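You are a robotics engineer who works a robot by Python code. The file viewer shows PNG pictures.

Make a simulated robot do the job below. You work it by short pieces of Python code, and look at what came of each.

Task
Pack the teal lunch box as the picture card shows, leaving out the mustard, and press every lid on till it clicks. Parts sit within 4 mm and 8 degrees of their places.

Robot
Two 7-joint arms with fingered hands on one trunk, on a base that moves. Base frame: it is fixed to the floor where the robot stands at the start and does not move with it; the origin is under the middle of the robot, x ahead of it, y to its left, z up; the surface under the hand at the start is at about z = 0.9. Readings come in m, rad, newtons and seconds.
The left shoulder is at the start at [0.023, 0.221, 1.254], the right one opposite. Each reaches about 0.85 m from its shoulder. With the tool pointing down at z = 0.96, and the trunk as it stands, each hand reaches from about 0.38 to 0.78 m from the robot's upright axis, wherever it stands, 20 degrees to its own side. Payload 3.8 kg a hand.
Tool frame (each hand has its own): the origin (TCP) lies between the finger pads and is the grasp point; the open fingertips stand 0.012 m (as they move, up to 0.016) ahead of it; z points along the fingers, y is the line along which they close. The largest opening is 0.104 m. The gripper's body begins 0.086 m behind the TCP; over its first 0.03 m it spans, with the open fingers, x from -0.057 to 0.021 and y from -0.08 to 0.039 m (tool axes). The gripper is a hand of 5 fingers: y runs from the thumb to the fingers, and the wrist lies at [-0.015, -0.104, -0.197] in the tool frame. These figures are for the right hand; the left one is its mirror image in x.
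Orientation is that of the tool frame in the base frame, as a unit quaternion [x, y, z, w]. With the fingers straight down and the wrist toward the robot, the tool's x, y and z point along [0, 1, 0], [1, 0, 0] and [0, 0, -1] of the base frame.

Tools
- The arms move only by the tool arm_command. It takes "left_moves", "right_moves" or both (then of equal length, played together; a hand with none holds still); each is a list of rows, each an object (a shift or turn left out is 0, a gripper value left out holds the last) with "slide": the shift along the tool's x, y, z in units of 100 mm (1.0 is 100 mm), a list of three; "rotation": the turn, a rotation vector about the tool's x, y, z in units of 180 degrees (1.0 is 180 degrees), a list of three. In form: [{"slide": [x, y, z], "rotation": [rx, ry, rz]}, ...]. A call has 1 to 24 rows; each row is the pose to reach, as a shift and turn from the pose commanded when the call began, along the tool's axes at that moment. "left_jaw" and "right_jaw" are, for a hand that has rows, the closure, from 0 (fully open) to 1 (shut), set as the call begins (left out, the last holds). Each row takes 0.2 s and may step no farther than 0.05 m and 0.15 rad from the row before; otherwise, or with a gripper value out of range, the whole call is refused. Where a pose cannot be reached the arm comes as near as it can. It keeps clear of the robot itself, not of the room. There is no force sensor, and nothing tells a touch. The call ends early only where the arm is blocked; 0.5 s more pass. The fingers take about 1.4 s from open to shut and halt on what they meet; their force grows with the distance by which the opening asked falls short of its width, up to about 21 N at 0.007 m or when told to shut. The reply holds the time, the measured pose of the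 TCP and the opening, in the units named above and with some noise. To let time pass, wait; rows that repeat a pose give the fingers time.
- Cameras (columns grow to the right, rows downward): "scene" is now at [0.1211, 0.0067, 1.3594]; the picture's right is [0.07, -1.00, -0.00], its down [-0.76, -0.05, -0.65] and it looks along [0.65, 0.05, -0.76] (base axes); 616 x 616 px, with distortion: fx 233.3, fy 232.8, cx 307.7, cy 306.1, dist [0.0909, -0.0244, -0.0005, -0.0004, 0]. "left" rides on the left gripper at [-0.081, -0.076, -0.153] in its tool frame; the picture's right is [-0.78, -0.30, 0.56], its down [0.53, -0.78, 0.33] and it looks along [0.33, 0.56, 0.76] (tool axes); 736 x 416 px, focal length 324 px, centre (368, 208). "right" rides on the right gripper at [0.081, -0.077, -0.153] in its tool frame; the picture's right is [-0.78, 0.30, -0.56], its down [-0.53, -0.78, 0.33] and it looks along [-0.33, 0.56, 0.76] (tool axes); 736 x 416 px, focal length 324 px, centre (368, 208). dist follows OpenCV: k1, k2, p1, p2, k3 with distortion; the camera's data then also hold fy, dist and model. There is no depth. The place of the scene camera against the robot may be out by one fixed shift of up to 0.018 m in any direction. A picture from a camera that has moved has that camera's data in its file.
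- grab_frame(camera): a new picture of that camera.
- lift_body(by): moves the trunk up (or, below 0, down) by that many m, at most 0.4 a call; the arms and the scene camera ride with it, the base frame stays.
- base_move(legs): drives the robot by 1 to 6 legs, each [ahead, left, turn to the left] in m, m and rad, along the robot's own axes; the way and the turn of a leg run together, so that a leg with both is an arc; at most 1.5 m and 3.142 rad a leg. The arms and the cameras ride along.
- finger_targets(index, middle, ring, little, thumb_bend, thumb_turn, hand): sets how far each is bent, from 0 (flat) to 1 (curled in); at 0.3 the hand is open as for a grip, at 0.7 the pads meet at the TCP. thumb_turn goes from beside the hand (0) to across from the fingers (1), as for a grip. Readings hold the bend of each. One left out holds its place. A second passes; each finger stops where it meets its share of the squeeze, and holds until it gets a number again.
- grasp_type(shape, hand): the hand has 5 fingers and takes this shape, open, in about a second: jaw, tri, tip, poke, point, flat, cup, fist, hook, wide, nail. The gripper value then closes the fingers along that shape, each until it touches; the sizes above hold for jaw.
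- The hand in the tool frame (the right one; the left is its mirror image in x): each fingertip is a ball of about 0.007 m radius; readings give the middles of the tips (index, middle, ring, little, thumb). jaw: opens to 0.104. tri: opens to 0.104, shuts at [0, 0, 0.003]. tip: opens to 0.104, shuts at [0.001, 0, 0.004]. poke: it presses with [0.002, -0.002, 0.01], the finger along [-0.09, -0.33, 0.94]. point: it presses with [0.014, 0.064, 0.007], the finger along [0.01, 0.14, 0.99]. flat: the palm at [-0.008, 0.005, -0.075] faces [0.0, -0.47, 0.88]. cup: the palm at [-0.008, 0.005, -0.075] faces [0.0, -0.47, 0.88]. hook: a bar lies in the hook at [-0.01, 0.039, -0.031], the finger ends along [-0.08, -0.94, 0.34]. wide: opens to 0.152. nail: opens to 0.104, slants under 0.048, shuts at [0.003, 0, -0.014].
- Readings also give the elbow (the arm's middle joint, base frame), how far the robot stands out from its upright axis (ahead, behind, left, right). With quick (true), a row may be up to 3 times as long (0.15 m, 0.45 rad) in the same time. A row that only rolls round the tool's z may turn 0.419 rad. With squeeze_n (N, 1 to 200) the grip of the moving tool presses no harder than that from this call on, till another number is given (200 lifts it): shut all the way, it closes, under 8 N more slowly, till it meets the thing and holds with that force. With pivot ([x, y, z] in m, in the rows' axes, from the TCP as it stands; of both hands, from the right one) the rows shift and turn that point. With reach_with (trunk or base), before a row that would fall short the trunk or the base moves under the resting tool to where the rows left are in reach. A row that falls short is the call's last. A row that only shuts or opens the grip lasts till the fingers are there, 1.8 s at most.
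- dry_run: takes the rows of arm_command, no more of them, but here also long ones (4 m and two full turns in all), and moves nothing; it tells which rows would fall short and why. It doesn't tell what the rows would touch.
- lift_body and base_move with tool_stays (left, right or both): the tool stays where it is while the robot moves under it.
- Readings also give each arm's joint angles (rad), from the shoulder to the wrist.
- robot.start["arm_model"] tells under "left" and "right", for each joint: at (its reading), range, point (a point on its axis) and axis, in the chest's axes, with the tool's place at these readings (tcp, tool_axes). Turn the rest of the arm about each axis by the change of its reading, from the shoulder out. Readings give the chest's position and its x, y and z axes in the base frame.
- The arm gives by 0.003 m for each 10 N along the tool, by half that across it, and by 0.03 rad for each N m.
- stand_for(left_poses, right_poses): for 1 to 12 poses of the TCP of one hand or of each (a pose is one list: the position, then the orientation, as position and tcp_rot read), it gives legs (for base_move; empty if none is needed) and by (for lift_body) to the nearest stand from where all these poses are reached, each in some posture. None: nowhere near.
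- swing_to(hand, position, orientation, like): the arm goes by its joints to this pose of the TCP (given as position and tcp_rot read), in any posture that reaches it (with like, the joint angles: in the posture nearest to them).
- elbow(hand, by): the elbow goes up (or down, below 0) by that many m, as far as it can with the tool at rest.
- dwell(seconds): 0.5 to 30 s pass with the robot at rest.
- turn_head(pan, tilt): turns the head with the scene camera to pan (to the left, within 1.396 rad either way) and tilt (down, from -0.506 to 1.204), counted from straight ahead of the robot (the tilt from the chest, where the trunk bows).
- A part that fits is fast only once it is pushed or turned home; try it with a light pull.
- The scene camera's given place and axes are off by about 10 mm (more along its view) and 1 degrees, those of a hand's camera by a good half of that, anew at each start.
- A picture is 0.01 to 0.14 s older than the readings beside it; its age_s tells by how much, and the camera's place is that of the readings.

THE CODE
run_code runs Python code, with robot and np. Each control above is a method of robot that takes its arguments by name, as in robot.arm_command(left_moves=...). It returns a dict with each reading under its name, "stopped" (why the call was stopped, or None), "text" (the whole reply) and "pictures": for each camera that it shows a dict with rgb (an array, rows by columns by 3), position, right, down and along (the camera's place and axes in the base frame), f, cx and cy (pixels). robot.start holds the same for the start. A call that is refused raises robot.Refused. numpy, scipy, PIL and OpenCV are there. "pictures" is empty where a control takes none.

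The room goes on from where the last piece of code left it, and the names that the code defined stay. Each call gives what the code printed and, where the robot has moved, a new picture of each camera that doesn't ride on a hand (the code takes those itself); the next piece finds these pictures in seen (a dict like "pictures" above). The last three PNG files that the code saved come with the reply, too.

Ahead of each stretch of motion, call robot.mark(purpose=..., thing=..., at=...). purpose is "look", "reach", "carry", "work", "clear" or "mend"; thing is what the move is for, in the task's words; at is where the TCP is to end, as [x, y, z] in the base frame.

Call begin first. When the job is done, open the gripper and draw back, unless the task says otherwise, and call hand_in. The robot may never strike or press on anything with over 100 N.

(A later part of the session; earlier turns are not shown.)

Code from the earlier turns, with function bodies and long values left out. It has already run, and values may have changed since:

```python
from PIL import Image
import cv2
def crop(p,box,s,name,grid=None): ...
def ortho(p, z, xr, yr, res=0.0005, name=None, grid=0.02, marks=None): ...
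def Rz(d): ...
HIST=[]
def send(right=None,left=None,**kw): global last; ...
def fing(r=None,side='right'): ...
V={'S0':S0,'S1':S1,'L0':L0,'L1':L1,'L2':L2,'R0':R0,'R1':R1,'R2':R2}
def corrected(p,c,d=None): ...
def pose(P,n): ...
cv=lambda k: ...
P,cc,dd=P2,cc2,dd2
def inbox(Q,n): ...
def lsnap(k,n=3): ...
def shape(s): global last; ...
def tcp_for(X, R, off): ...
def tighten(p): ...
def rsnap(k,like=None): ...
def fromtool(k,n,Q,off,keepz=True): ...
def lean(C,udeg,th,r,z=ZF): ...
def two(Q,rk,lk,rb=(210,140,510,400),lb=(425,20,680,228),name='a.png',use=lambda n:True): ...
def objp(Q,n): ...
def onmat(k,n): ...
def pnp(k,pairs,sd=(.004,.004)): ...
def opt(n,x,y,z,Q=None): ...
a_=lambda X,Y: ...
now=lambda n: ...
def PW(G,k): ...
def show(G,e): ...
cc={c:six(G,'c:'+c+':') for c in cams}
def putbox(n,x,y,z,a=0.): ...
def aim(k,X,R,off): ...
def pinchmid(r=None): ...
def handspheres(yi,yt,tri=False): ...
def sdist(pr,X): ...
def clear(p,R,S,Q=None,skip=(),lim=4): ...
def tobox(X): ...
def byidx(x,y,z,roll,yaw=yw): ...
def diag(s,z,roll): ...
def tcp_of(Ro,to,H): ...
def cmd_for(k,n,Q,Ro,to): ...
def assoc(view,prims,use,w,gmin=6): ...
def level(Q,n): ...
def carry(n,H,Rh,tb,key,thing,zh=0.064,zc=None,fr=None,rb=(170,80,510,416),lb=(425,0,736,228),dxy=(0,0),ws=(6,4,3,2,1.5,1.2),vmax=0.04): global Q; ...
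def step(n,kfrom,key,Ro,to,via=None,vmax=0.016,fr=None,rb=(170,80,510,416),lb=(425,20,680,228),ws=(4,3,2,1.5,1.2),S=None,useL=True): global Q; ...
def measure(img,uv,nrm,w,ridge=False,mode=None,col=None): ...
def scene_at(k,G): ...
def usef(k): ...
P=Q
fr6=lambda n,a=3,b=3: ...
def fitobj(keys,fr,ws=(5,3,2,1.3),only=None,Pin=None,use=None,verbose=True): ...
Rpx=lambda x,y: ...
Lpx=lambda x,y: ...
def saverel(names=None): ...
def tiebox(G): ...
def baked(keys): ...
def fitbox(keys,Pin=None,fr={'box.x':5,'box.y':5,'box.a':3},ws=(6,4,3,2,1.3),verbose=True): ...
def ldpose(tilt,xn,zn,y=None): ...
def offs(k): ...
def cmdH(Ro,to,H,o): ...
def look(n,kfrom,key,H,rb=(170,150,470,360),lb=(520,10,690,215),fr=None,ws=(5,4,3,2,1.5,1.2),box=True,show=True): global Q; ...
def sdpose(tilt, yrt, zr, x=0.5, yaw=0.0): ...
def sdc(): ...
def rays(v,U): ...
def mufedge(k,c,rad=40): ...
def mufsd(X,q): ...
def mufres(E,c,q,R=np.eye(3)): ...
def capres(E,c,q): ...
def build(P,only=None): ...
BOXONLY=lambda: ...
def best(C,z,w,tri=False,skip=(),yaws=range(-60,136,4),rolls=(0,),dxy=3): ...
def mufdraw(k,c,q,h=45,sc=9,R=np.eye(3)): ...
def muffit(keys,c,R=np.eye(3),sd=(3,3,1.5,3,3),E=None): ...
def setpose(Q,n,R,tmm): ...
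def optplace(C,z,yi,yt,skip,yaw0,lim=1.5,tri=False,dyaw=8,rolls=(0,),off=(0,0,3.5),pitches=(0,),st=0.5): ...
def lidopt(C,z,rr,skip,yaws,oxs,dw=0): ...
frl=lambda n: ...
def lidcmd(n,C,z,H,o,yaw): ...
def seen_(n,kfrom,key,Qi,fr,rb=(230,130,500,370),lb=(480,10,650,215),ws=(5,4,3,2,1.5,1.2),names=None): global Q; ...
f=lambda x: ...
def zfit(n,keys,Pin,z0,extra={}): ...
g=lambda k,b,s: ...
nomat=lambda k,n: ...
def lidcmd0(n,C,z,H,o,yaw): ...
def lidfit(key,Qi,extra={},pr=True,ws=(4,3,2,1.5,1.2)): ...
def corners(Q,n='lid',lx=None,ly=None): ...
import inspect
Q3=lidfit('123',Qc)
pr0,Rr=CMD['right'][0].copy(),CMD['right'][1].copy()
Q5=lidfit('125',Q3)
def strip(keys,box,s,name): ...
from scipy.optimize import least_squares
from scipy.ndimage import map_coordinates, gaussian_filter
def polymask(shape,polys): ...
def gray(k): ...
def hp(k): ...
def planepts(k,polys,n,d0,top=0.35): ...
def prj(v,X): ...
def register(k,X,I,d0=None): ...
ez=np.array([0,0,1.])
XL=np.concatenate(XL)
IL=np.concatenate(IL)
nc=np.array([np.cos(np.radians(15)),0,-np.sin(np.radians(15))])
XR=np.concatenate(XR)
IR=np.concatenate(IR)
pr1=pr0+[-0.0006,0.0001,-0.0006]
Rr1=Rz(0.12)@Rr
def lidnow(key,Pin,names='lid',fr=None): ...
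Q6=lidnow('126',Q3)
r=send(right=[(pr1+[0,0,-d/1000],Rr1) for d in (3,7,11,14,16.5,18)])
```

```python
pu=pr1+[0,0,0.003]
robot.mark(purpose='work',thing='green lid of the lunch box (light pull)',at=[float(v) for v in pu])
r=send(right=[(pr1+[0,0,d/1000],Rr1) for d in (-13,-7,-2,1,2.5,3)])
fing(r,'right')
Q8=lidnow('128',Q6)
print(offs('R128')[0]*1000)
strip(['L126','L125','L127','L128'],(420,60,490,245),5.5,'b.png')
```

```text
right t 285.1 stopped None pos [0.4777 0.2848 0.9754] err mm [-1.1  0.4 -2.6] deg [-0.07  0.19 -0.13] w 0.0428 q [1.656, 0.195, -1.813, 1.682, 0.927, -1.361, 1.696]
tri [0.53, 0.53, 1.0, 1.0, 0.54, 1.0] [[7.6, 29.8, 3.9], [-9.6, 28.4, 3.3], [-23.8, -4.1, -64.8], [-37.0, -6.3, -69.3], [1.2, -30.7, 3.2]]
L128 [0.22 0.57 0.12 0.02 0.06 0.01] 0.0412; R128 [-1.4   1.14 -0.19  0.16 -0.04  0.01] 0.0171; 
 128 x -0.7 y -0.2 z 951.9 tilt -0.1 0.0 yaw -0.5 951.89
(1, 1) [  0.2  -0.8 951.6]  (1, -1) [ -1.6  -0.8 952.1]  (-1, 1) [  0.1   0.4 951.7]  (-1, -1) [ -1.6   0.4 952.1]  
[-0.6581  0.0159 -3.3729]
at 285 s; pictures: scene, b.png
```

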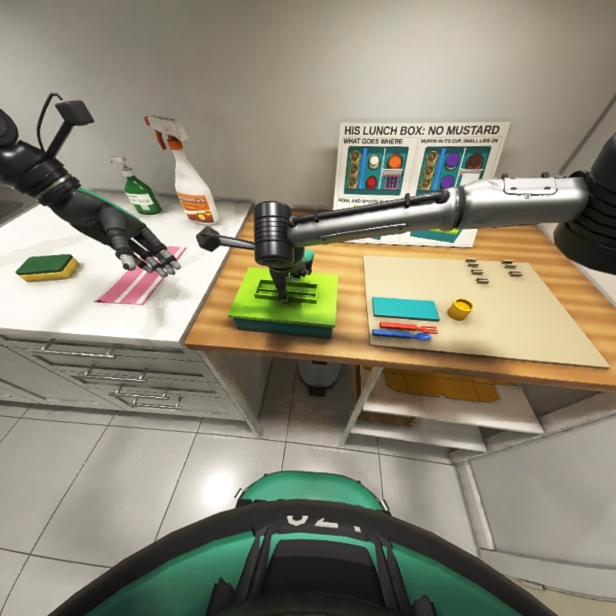

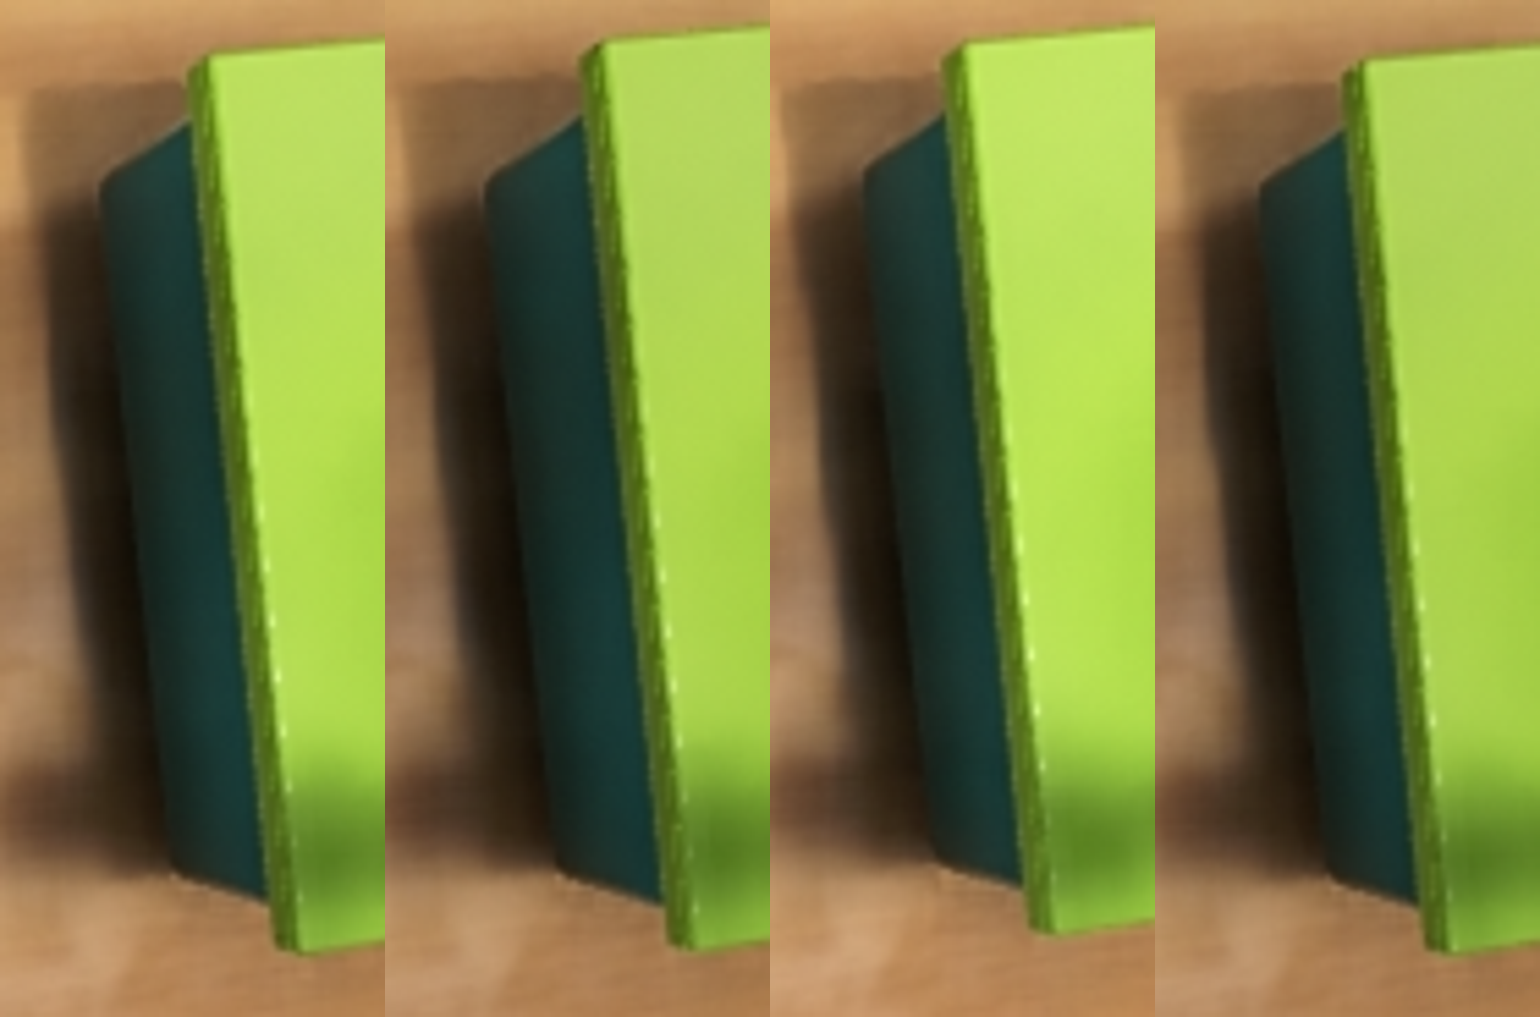

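```python
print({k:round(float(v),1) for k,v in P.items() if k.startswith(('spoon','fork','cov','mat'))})
src=inspect.getsource(build); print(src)
Xs=np.array([[0.4134,0.094,0.912],[0.4134,-0.026,0.912],[0.435,0.075,0.912],[0.435,-0.045,0.912]])
for k in V:
    if V[k]['cam']=='scene' or k not in dd: continue
    v=cv(k); U=prj(v,Xs); z=(Xs-v['position'])@v['along']
    if (z>0).all() and (U[:,0]>0).all() and (U[:,0]<736).all() and (U[:,1]>0).all() and (U[:,1]<416).all():
        m=V[k].get('mask'); occ=0
        if m is not None:
            L_=np.concatenate([np.linspace(U[0],U[1],20),np.linspace(U[2],U[3],20)]).astype(int); occ=m[L_[:,1],L_[:,0]].mean()
        print(k,z.mean().round(3),U.mean(0).round(),round(float(occ),2),v['position'].round(2),end=' | ')
```

```text
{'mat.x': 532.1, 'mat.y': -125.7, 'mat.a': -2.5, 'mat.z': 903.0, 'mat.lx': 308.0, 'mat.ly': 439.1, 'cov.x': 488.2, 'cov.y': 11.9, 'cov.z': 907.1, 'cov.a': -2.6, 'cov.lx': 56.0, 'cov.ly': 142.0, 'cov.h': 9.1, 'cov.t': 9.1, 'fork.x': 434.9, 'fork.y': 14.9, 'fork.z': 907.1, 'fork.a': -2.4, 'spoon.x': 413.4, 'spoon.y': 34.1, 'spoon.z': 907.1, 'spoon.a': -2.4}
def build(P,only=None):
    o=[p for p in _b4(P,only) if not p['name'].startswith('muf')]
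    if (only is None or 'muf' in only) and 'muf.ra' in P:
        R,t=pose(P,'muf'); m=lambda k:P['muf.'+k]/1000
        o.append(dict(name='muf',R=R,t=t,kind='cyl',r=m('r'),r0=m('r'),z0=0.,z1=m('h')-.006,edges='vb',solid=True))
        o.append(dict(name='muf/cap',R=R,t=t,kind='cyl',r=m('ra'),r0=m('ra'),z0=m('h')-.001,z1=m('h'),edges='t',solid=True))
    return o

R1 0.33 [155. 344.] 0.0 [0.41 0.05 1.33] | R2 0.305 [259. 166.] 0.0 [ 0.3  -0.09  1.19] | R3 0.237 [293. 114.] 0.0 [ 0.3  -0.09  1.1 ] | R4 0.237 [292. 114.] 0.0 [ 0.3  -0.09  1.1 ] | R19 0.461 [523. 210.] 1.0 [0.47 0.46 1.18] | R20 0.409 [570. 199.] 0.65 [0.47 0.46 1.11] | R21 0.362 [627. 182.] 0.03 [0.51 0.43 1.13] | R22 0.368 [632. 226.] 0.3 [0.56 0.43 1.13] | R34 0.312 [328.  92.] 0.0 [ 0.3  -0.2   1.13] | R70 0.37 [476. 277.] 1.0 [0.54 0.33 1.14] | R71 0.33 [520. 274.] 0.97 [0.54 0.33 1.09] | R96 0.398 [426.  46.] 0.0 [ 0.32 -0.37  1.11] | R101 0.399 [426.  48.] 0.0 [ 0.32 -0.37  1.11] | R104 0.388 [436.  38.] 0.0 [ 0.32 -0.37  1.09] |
at 285 s; pictures: none, as the robot has not moved
```

```python
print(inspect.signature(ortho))
def orth(k,z,x0,x1,y0,y1,s=8,grid=10):
    v=cv(k); ys=np.arange(y1,y0,-1/s); xs=np.arange(x1,x0,-1/s); Y,X=np.meshgrid(ys,xs)
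    U=prj(v,np.c_[X.ravel(),Y.ravel(),np.full(X.size,z)]/1000).astype(np.float32)
    im=cv2.remap(V[k]['rgb'],U[:,0].reshape(X.shape),U[:,1].reshape(X.shape),cv2.INTER_CUBIC)
    im=np.ascontiguousarray(im)
    for x in range(int(np.ceil(x0/grid))*grid,int(x1),grid):
        r_=int((x1-x)*s); cv2.line(im,(0,r_),(12,r_),(0,0,0),1); cv2.putText(im,str(x),(14,r_+4),0,.4,(0,0,0),1)
    for y in range(int(np.ceil(y0/grid))*grid,int(y1),grid):
        c_=int((y1-y)*s); cv2.line(im,(c_,0),(c_,12),(0,0,0),1); cv2.putText(im,str(y),(c_-8,24),0,.4,(0,0,0),1)
    return im
Image.fromarray(np.concatenate([orth(k,915.6,395,470,-60,110) for k in ('R3','R1')],0)).save('a.png')
crop(V['R3'],(180,20,420,220),6,'b.png')
Image.fromarray(np.concatenate([orth(k,915.6,395,470,-60,110) for k in ('R34','R21')],0)).save('c.png')
```

```text
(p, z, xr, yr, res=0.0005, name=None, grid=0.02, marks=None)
at 285 s; pictures: a.png, b.png, c.png
```

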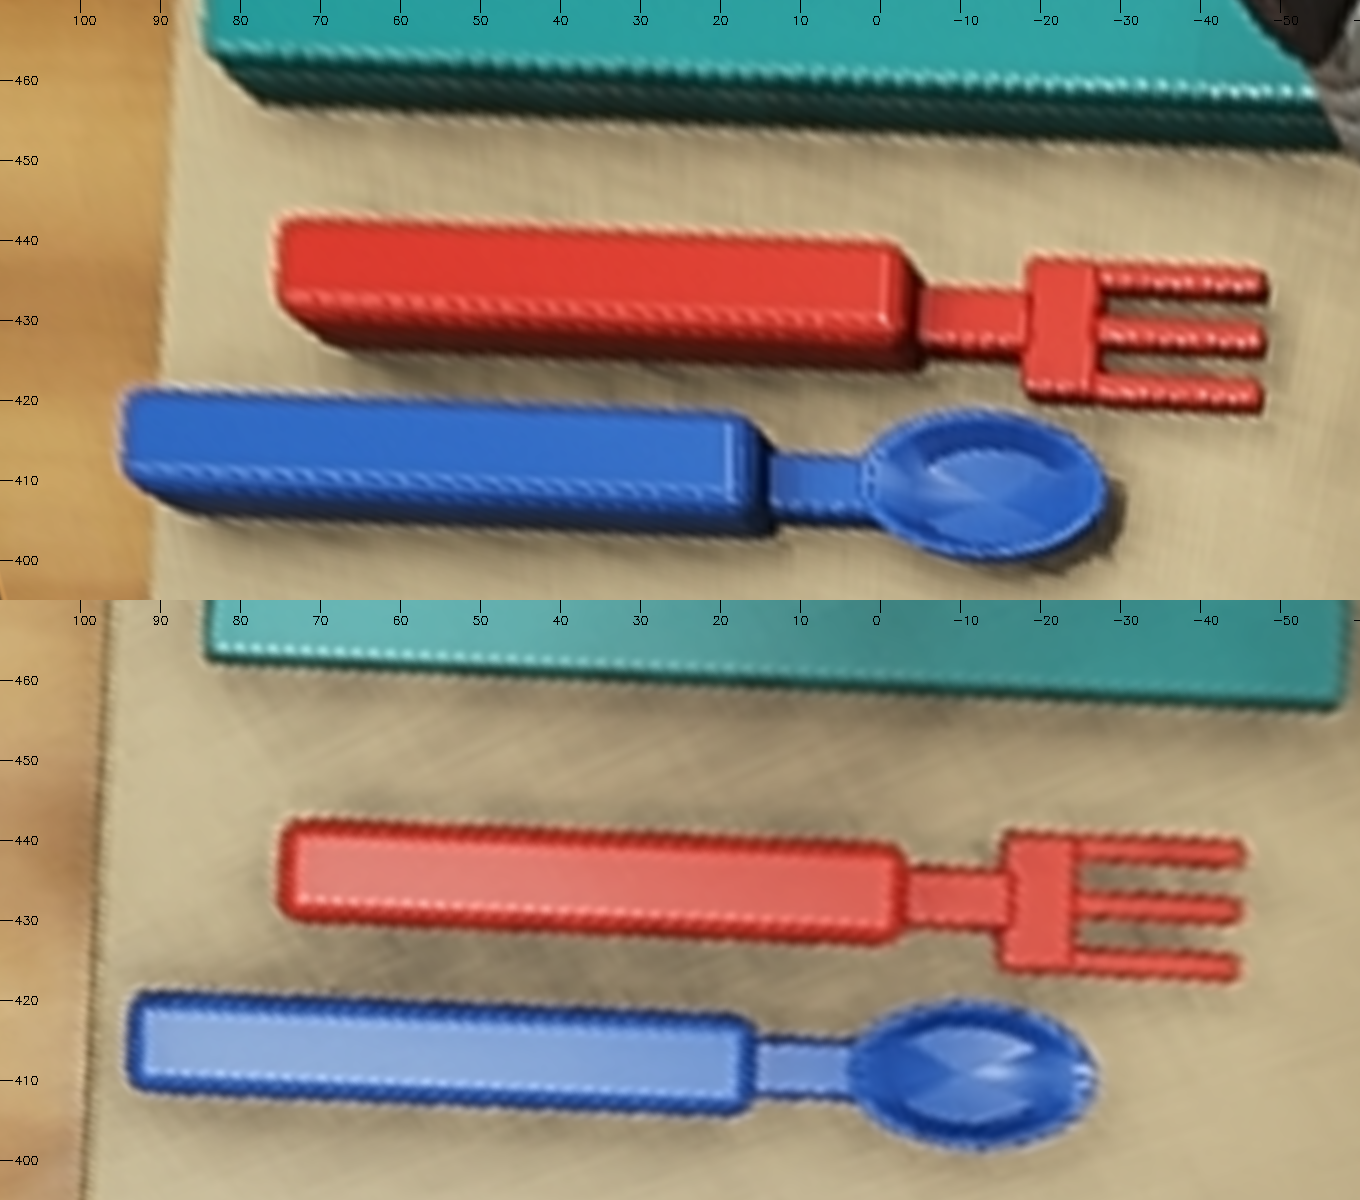

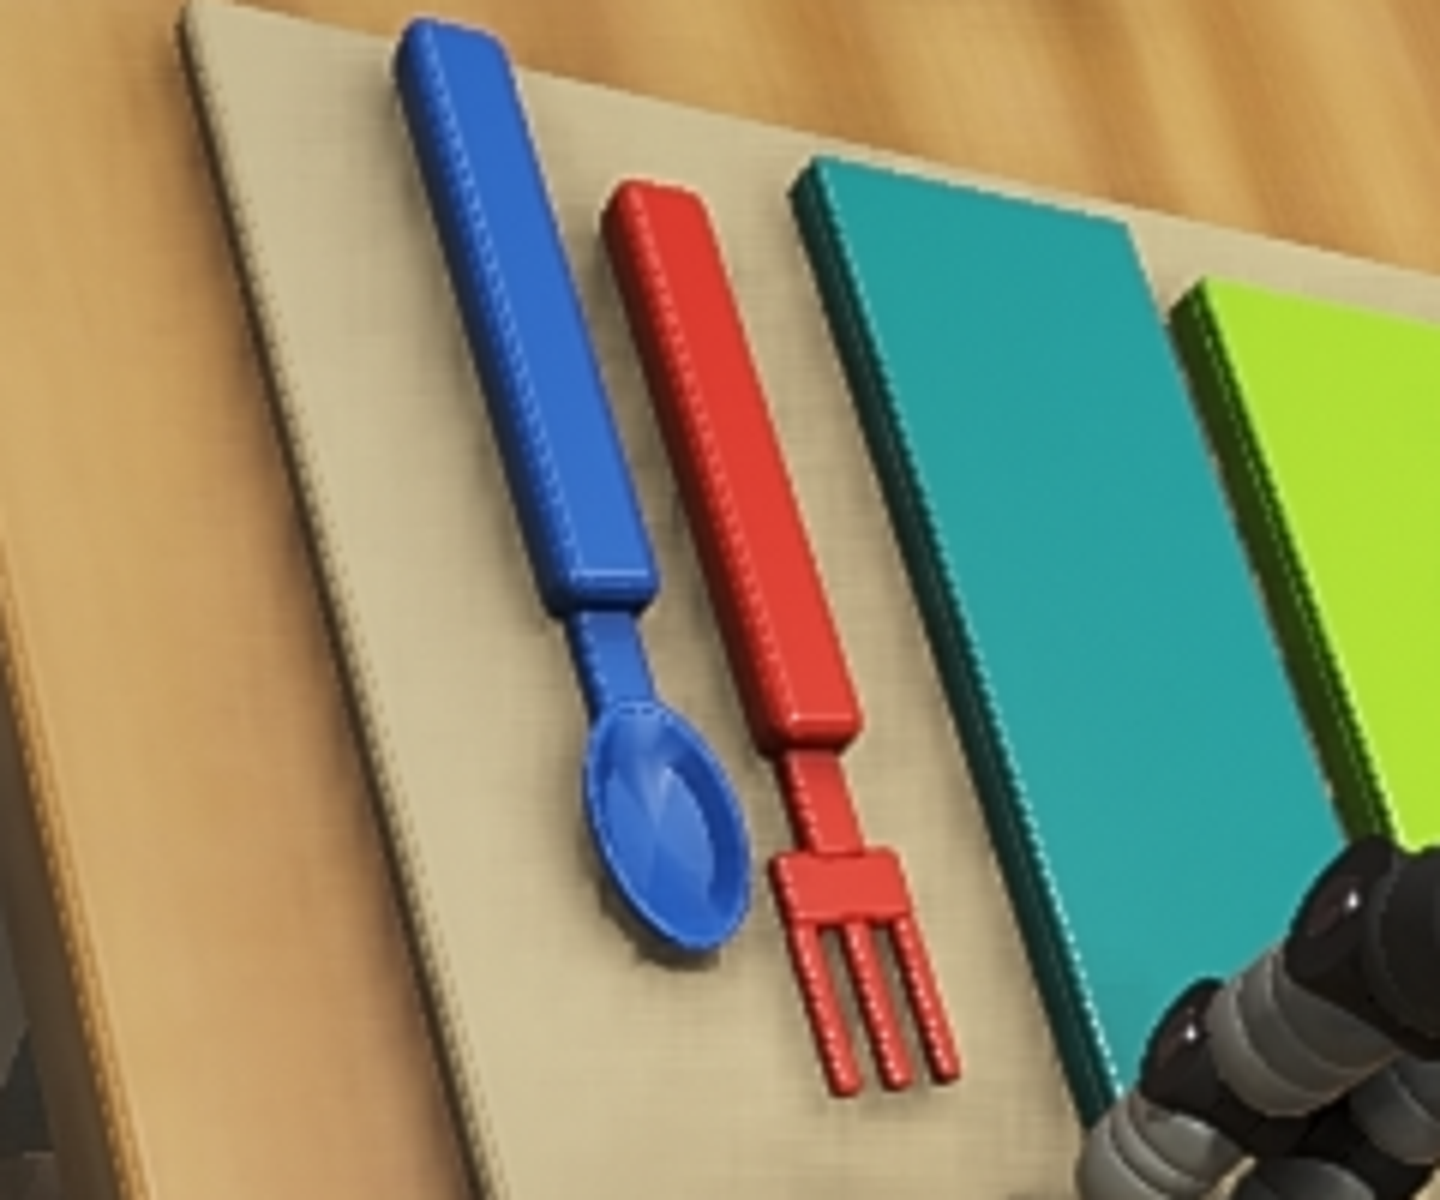

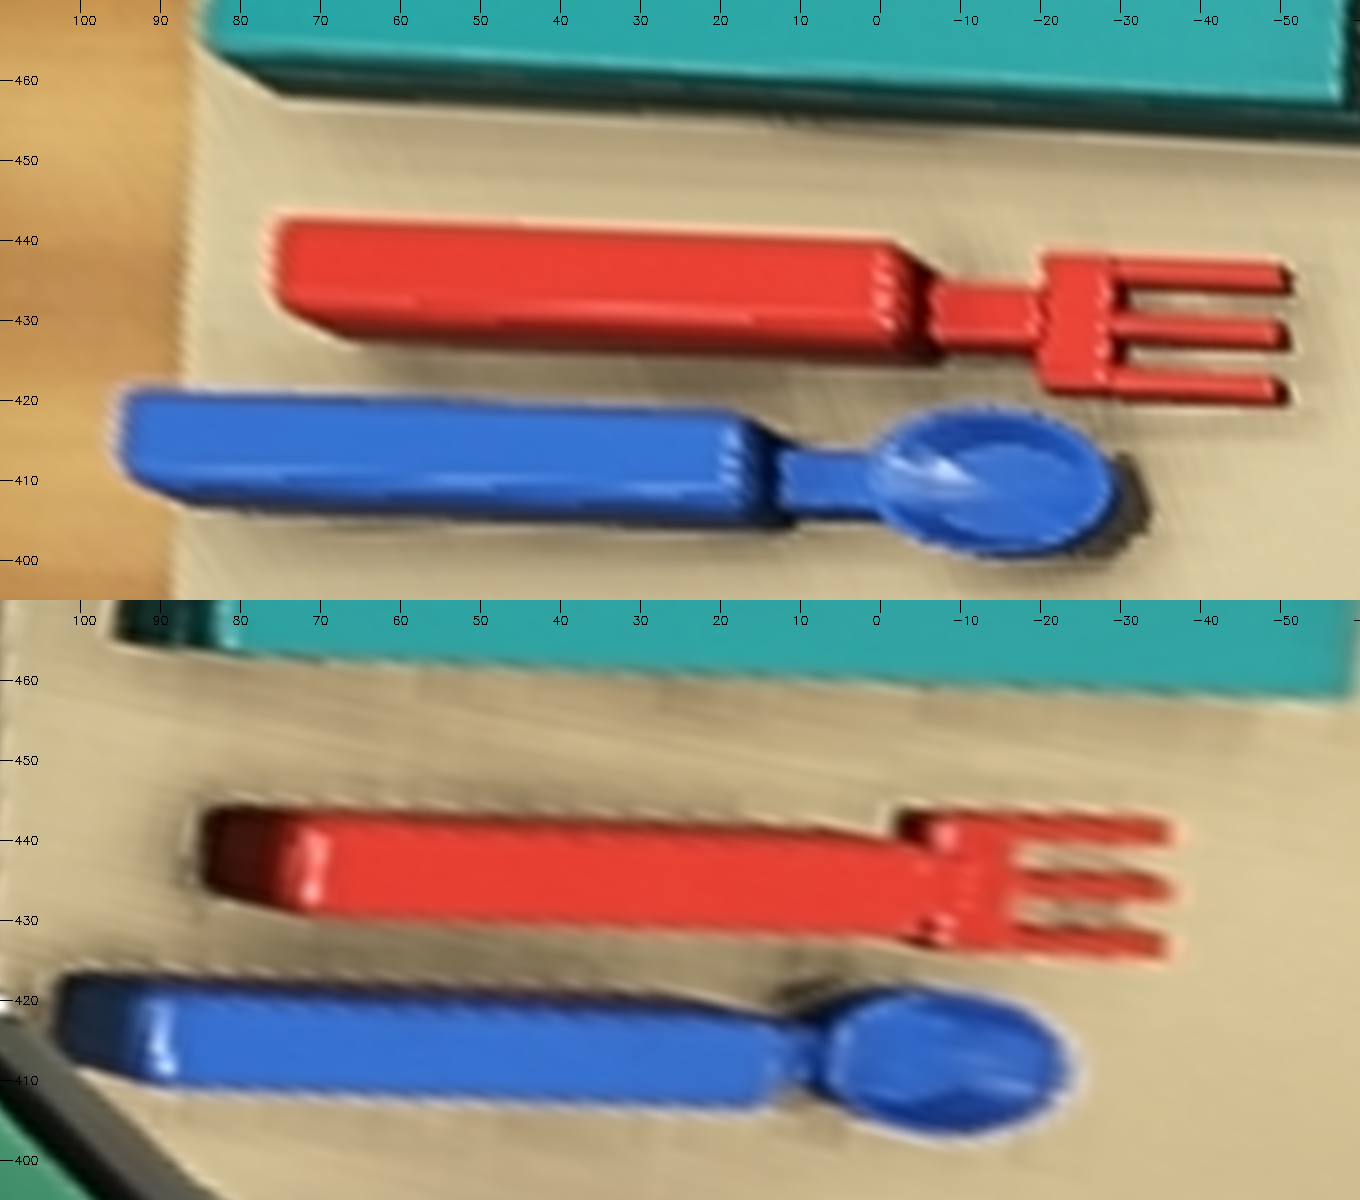

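```python
for t,c,r_ in HIST:
    if r_.get('right_shape') in ('tip',) or (r_.get('right_shape')=='tri' and r_['right_grip_width']<0.03):
        ft=np.array(r_['right_fingertips']); print(round(t,1),r_['right_shape'],round(r_['right_grip_width']*1000,1),r_['right_bend'],(ft[[0,1,4]]*1000).round(1).tolist())
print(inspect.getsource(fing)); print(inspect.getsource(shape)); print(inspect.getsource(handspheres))
Image.fromarray(np.concatenate([orth(k,975.5,440,520,200,370) for k in ('L128','R128')],0)).save('a.png')
```

```text
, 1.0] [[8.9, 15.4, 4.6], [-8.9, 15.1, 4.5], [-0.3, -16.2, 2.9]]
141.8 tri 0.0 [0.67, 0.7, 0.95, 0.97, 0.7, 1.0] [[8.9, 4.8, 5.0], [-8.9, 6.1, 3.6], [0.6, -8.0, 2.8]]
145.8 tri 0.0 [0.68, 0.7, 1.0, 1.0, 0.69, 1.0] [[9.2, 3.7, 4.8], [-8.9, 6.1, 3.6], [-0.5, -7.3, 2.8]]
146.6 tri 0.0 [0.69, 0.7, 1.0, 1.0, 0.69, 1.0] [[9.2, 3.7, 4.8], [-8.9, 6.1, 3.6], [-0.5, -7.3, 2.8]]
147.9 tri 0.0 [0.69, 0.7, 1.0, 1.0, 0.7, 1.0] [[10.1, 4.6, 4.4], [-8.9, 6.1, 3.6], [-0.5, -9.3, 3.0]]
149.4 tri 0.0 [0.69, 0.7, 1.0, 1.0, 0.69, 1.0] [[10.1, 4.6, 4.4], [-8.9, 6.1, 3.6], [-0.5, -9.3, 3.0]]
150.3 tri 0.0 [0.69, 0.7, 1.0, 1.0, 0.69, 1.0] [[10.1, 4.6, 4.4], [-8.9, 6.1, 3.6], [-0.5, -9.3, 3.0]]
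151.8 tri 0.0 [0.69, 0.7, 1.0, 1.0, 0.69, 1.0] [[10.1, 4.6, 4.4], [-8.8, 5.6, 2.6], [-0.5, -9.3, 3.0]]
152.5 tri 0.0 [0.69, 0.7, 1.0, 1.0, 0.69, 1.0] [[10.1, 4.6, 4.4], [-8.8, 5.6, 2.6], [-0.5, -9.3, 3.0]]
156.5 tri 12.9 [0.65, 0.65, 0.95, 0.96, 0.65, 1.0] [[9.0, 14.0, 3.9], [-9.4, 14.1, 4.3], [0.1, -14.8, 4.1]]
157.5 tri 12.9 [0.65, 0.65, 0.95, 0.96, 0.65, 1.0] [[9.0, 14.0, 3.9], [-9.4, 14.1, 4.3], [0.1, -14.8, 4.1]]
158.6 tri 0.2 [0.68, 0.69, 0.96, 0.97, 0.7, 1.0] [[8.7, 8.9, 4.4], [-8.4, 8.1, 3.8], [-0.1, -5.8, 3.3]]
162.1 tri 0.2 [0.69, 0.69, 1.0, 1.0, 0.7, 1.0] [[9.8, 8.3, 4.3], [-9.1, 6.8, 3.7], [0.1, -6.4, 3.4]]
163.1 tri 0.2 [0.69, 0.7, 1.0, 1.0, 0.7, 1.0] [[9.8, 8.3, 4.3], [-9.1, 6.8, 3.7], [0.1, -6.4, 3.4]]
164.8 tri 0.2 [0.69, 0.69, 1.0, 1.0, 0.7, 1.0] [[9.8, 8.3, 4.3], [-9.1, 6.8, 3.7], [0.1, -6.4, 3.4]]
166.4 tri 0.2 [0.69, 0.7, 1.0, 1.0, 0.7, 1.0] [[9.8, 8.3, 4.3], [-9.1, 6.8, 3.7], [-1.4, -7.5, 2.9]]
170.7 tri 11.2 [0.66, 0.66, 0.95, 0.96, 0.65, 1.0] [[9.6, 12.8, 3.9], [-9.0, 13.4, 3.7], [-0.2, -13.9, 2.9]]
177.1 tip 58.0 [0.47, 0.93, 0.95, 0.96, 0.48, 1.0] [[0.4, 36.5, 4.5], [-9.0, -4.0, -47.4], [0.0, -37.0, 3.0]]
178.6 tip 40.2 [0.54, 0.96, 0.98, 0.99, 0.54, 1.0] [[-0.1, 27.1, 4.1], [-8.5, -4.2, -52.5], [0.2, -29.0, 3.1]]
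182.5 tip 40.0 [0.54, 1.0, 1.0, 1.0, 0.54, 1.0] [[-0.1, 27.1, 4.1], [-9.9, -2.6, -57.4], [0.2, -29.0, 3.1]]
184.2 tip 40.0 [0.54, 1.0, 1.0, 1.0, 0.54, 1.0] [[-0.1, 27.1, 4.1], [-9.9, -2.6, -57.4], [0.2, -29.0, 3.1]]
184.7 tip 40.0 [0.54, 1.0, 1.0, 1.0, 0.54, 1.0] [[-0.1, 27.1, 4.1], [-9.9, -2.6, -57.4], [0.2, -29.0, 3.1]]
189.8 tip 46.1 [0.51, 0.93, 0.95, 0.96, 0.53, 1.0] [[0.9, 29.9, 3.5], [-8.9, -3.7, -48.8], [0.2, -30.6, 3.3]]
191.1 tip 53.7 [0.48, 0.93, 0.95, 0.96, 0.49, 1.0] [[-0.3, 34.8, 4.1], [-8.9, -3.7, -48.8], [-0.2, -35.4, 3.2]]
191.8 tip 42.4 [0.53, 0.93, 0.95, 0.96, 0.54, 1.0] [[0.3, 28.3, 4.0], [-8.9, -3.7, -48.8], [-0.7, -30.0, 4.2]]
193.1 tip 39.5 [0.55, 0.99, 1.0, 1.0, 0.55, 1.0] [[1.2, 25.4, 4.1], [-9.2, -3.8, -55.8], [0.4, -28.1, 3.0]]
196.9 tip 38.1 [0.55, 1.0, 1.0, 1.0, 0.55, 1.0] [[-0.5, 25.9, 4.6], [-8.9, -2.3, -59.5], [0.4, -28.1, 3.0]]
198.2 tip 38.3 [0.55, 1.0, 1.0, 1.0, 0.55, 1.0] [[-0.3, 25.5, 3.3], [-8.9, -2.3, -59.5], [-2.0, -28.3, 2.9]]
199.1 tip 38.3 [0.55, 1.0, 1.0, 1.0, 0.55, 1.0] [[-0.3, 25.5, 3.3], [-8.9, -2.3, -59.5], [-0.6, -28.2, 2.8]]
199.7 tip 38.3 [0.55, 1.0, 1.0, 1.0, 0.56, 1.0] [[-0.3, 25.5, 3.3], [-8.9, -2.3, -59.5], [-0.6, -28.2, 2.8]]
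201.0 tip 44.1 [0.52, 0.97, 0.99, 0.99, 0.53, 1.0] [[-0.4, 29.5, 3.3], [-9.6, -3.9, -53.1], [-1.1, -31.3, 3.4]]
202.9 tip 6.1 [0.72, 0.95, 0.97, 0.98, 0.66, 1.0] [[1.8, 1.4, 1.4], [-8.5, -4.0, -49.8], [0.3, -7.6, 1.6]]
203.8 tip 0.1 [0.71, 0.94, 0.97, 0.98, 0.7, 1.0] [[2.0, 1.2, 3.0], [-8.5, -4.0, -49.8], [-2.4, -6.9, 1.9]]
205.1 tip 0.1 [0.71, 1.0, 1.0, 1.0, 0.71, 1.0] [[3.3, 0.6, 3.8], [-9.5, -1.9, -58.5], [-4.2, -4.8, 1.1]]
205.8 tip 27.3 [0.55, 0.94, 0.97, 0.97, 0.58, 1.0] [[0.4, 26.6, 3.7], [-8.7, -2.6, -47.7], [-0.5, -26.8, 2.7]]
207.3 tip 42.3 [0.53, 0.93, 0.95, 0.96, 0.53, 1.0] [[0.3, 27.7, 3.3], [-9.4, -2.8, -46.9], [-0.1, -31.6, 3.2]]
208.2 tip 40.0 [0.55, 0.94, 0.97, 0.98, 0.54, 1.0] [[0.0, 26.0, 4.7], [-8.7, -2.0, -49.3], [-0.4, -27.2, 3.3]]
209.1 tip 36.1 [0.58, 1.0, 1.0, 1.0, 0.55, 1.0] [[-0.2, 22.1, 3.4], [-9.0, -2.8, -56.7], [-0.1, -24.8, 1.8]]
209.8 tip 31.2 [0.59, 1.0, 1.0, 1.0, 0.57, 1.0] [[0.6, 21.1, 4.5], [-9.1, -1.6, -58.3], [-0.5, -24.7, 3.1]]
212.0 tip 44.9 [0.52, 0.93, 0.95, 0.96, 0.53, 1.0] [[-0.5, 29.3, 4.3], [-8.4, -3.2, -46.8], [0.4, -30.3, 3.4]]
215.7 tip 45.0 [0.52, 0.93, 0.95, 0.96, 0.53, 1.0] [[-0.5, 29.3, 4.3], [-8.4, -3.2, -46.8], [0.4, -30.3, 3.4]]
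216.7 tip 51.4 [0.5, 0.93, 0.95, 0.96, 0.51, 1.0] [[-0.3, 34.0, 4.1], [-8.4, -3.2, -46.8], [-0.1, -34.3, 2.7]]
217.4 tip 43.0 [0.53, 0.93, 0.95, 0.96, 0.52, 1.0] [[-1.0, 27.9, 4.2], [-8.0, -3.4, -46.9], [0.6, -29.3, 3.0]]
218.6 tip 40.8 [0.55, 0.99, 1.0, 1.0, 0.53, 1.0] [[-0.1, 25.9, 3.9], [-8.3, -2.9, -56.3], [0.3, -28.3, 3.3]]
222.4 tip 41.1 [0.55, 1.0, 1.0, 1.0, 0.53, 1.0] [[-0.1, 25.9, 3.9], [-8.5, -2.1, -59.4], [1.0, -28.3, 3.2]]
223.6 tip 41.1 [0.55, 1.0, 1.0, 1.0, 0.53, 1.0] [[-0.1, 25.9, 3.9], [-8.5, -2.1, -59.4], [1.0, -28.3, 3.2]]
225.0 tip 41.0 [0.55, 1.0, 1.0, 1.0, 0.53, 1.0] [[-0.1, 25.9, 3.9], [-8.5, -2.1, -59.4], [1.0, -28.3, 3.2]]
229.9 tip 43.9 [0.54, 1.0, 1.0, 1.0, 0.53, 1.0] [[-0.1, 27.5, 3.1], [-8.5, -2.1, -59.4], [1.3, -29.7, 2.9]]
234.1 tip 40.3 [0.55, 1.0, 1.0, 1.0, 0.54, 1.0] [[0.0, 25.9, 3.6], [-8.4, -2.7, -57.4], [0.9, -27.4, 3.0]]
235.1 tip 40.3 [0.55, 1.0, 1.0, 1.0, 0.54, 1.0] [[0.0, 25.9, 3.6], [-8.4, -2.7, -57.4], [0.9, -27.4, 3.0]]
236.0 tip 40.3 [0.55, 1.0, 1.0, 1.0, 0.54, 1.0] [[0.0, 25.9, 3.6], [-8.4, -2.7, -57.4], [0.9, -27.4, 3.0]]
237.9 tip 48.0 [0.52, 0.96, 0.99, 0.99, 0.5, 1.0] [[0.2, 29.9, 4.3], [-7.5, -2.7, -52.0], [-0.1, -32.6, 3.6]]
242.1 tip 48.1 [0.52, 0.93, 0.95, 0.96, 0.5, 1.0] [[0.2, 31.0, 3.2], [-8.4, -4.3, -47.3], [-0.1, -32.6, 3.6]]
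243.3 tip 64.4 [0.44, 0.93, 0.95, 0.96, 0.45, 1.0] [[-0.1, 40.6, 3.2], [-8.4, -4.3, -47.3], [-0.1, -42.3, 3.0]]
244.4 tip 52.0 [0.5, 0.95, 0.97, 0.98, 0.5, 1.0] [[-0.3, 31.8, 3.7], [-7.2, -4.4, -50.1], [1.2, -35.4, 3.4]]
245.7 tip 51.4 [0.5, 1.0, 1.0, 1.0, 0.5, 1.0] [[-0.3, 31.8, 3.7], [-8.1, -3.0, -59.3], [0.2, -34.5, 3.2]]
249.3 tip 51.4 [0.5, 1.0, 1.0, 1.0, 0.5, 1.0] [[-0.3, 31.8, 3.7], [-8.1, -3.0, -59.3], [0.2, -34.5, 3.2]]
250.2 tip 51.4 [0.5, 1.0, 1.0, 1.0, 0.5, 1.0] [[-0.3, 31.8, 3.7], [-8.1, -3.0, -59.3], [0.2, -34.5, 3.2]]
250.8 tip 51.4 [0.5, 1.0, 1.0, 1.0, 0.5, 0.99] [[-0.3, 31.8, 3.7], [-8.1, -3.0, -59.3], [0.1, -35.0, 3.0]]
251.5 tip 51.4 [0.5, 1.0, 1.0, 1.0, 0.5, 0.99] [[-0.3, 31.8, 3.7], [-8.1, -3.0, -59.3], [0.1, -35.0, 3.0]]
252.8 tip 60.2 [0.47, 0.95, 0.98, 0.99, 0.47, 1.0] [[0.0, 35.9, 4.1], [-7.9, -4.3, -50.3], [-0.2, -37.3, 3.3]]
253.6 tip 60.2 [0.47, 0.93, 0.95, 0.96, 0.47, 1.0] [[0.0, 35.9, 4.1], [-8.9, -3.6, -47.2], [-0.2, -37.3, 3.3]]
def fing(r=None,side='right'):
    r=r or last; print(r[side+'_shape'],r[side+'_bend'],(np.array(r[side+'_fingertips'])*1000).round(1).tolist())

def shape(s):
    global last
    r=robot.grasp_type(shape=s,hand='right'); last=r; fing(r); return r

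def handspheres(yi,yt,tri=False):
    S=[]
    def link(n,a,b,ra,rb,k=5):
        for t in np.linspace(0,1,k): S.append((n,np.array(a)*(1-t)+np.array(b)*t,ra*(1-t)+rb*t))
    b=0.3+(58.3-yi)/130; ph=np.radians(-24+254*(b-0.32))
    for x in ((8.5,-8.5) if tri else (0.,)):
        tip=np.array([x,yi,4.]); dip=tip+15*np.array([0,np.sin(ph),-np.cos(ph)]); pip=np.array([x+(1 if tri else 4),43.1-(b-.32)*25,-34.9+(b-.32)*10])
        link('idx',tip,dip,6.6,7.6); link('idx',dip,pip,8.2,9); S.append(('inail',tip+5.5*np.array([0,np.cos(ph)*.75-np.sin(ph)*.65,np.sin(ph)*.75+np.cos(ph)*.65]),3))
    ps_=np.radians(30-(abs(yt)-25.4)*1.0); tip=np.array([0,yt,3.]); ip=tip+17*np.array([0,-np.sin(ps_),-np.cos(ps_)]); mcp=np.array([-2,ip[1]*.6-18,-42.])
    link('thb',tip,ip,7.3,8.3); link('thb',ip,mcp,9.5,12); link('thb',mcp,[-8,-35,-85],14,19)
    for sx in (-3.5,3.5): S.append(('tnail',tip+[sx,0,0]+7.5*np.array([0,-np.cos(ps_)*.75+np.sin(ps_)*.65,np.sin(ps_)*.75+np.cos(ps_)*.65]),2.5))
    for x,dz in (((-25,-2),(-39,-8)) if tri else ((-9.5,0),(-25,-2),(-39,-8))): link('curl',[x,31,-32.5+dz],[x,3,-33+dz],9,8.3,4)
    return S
at 285 s; pictures: a.png
```

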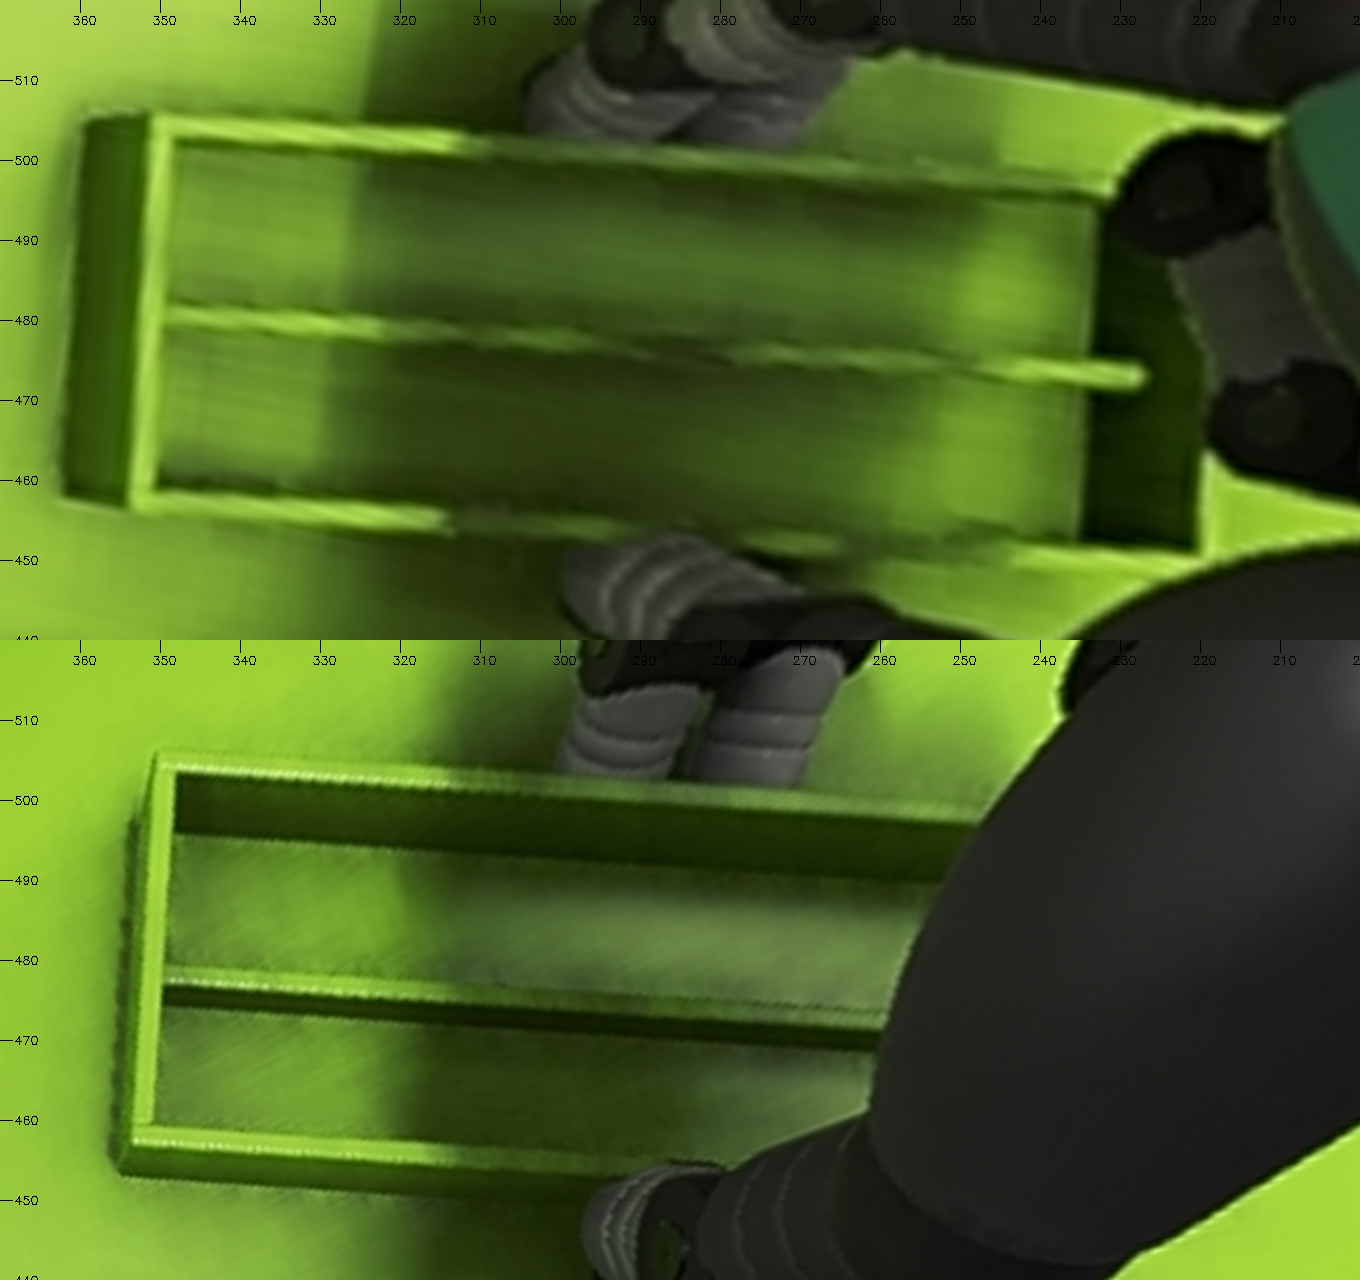

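```python
from scipy.spatial import ConvexHull
CP=dict(hw=12.,hl=78.,hh=9.,hr=2.,nw=7.5,n0=0.,n1=3.,ba=15.5,bb=9.3,bz=5.,by=-44.5,fw=17.5,f0=0.,f1=3.,fy0=-30.,fy1=-40.,ty=-60.)
def _bx(x0,x1,y0,y1,z0,z1,r): return (np.array([[x,y,z] for x in (x0+r,x1-r) for y in (y0+r,y1-r) for z in (z0+r,max(z1-r,z0+r+.01))]),r)
def cparts(n,C):
    o=[_bx(-C['hw']/2,C['hw']/2,60-C['hl'],60,0,C['hh'],C['hr']),_bx(-C['nw']/2,C['nw']/2,-33,-15,C['n0'],C['n1'],.7)]
    if n=='spoon':
        t=np.linspace(0,2*np.pi,28,endpoint=False)
        o.append((np.r_[np.c_[(C['bb']-.5)*np.cos(t),C['by']+(C['ba']-.5)*np.sin(t),np.full(28,C['bz']-.5)],np.c_[.55*C['bb']*np.cos(t),C['by']+.55*C['ba']*np.sin(t),np.full(28,.5)]],.5))
    else:
        o.append(_bx(-C['fw']/2,C['fw']/2,C['fy1'],C['fy0'],C['f0'],C['f1'],.7))
        for x in (-C['fw']/2+1.7,0,C['fw']/2-1.7): o.append(_bx(x-1.7,x+1.7,C['ty'],C['fy1']+2,C['f0'],C['f1'],1.))
    return o
def hullsd(U,px):
    h=U[ConvexHull(U,qhull_options='QJ').vertices]; a=h; e=np.roll(h,-1,0)-h; d=px[:,None,:]-a[None]
    t=np.clip((d*e).sum(2)/((e*e).sum(1)+1e-12),0,1); dist=np.linalg.norm(d-t[...,None]*e,axis=2).min(1)
    ins=(e[:,0]*d[...,1]-e[:,1]*d[...,0]>=0).all(1); return np.where(ins,-dist,dist)
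def csd(v,n,R,t,C,px):
    out=np.full(len(px),1e9)
    for pts,r in cparts(n,C):
        X=(pts/1000)@R.T+t; U=prj(v,X); z=(X-v['position'])@v['along']
        ax=U.mean(0); 
        # radius in pixels, by the depth of the nearest corner
        w=1/(np.linalg.norm(px[:,None]-U[None],axis=2)+3)**2; zz=(w*z).sum(1)/w.sum(1)
        out=np.minimum(out,hullsd(U,px)-r/1000*v['f']/zz)
    return out
def ccov(k,n):
    a=(V[k]['rgb'].astype(float)/255)+.02; s_=a.sum(2)
    if n=='spoon': c=(a[...,2]-a[...,0])/s_; c2=(a[...,2]-a[...,1])/s_; return np.clip(np.minimum((c+.02)/.34,(c2+.03)/.22),0,1)
    c=(a[...,0]-a[...,1])/s_; return np.clip((c-.08)/.34,0,1)
def handm(k):
    hsv=cv2.cvtColor(V[k]['rgb'],cv2.COLOR_RGB2HSV).astype(int); h,s_,v_=hsv[...,0],hsv[...,1],hsv[...,2]
    m=(((s_<50)&(v_<150))|((h>66)&(h<84)&(s_>70))|(v_<28)).astype(np.uint8); m=cv2.morphologyEx(m,cv2.MORPH_OPEN,np.ones((3,3),np.uint8))
    return cv2.dilate(cv2.morphologyEx(m,cv2.MORPH_CLOSE,np.ones((5,5),np.uint8)),np.ones((5,5),np.uint8))>0
def cfit(names,keys,Qi,sd,csd_={},occ=None,pr=True,sig=(2.,1.,.6)):
    Qi=dict(Qi); C=dict(CP)
    for n in names:
        for a in ('rx','ry'): Qi.setdefault(n+'.'+a,0.)
    ks=list(sd); kc=list(csd_); x=np.zeros(len(ks)+len(kc))
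    def un(x):
        G=dict(Qi); D=dict(CP)
        for i,k in enumerate(ks): G[k]=Qi[k]+x[i]
        for i,k in enumerate(kc): D[k]=CP[k]+x[len(ks)+i]
        return G,D
    S=np.array([sd[k] for k in ks]+[csd_[k] for k in kc])
    for sg in sig:
        G,D=un(x); data=[]
        for k in keys:
            v=cv(k); hm=handm(k)
            for n in names:
                R,t=pose(G,n); U=np.concatenate([prj(v,(p/1000)@R.T+t) for p,_ in cparts(n,D)]); lo=np.maximum(U.min(0)-12,0).astype(int); hi=np.minimum(U.max(0)+12,[735,415]).astype(int)
                if (hi<=lo).any(): continue
                xx,yy=np.meshgrid(np.arange(lo[0],hi[0]+1),np.arange(lo[1],hi[1]+1)); px=np.c_[xx.ravel(),yy.ravel()].astype(float)
                s0=csd(v,n,R,t,D,px); ok=(np.abs(s0)<2.5*sg+.5)&~hm[yy.ravel(),xx.ravel()]
                if occ: ok&=~occ(k,n,px)
                cov=gaussian_filter(ccov(k,n),max(sg-.6,0)*1.3)[yy.ravel(),xx.ravel()]
                if ok.sum(): data.append((v,n,px[ok],cov[ok]))
        def res(x):
            G,D=un(x); o=[(1/(1+np.exp(np.clip(csd(v,n,*pose(G,n),D,px)/(sg*.7),-30,30)))-c)/.4 for v,n,px,c in data]
            return np.concatenate(o+[x/S])
        s_=least_squares(res,x,loss='soft_l1',f_scale=.5,diff_step=None,x_scale=1.,max_nfev=15,jac=lambda x:(lambda r0:np.stack([(res(x+.02*e)-r0)/.02 for e in np.eye(len(x))],1))(res(x))); x=s_.x
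    G,D=un(x); e=np.sqrt(np.diag(np.linalg.inv(s_.jac.T@s_.jac)))
    if pr: print('rms',np.std(s_.fun).round(2),len(s_.fun),{k:(round(G[k],1),round(float(e[i]),1)) for i,k in enumerate(ks)},{k:round(D[k],1) for k in kc})
    return {k:float(v) for k,v in G.items()},D
def cshow(k,names,G,name,s=6,pad=25):
    v=cv(k); U=np.concatenate([prj(v,(p/1000)@pose(G,n)[0].T+pose(G,n)[1]) for n in names for p,_ in cparts(n,CP)]); lo=np.maximum(U.min(0)-pad,0).astype(int); hi=np.minimum(U.max(0)+pad,[736,416]).astype(int)
    s=min(s,int(1500/(hi-lo).max()) or 1)
    im=np.array(Image.fromarray(V[k]['rgb']).crop((*lo,*hi)).resize(tuple((hi-lo)*s),Image.BICUBIC))
    xx,yy=np.meshgrid(np.arange(lo[0],hi[0],.5),np.arange(lo[1],hi[1],.5))
    for n in names:
        d=csd(v,n,*pose(G,n),CP,np.c_[xx.ravel(),yy.ravel()]).reshape(xx.shape); yi,xi=np.nonzero(np.abs(d)<.12)
        for a,b in zip(xi,yi): cv2.circle(im,(int((a*.5+.5)*s),int((b*.5+.5)*s)),1,(255,255,0),-1)
    if name: Image.fromarray(im).save(name)
    return im
G,D=cfit(['spoon','fork'],['R1','R3','R34','R21'],P,{n+'.'+a:s for n in ('spoon','fork') for a,s in (('x',2),('y',2),('a',1))},dict(hw=1,hl=1,hh=1,hr=.5,nw=1,n0=1,n1=1,ba=1,bb=1,bz=1,by=1,fw=1,f0=1,f1=1,fy0=1,fy1=1,ty=1))
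CP.update({k:float(v) for k,v in D.items()}); P.update({k:v for k,v in G.items() if k.startswith(('spoon','fork'))})
cshow('R3',['spoon','fork'],P,'a.png');
```

```text
rms 0.48 9264 {'spoon.x': (np.float64(412.9), 0.0), 'spoon.y': (np.float64(35.3), 0.1), 'spoon.a': (np.float64(-2.5), 0.0), 'fork.x': (np.float64(434.2), 0.0), 'fork.y': (np.float64(16.3), 0.1), 'fork.a': (np.float64(-2.4), 0.0)} {'hw': np.float64(13.5), 'hl': np.float64(81.4), 'hh': np.float64(9.0), 'hr': np.float64(5.9), 'nw': np.float64(7.5), 'n0': np.float64(1.4), 'n1': np.float64(4.8), 'ba': np.float64(15.7), 'bb': np.float64(9.3), 'bz': np.float64(6.1), 'by': np.float64(-47.0), 'fw': np.float64(17.5), 'f0': np.float64(0.9), 'f1': np.float64(3.5), 'fy0': np.float64(-32.3), 'fy1': np.float64(-42.3), 'ty': np.float64(-62.5)}
at 285 s; pictures: a.png
```

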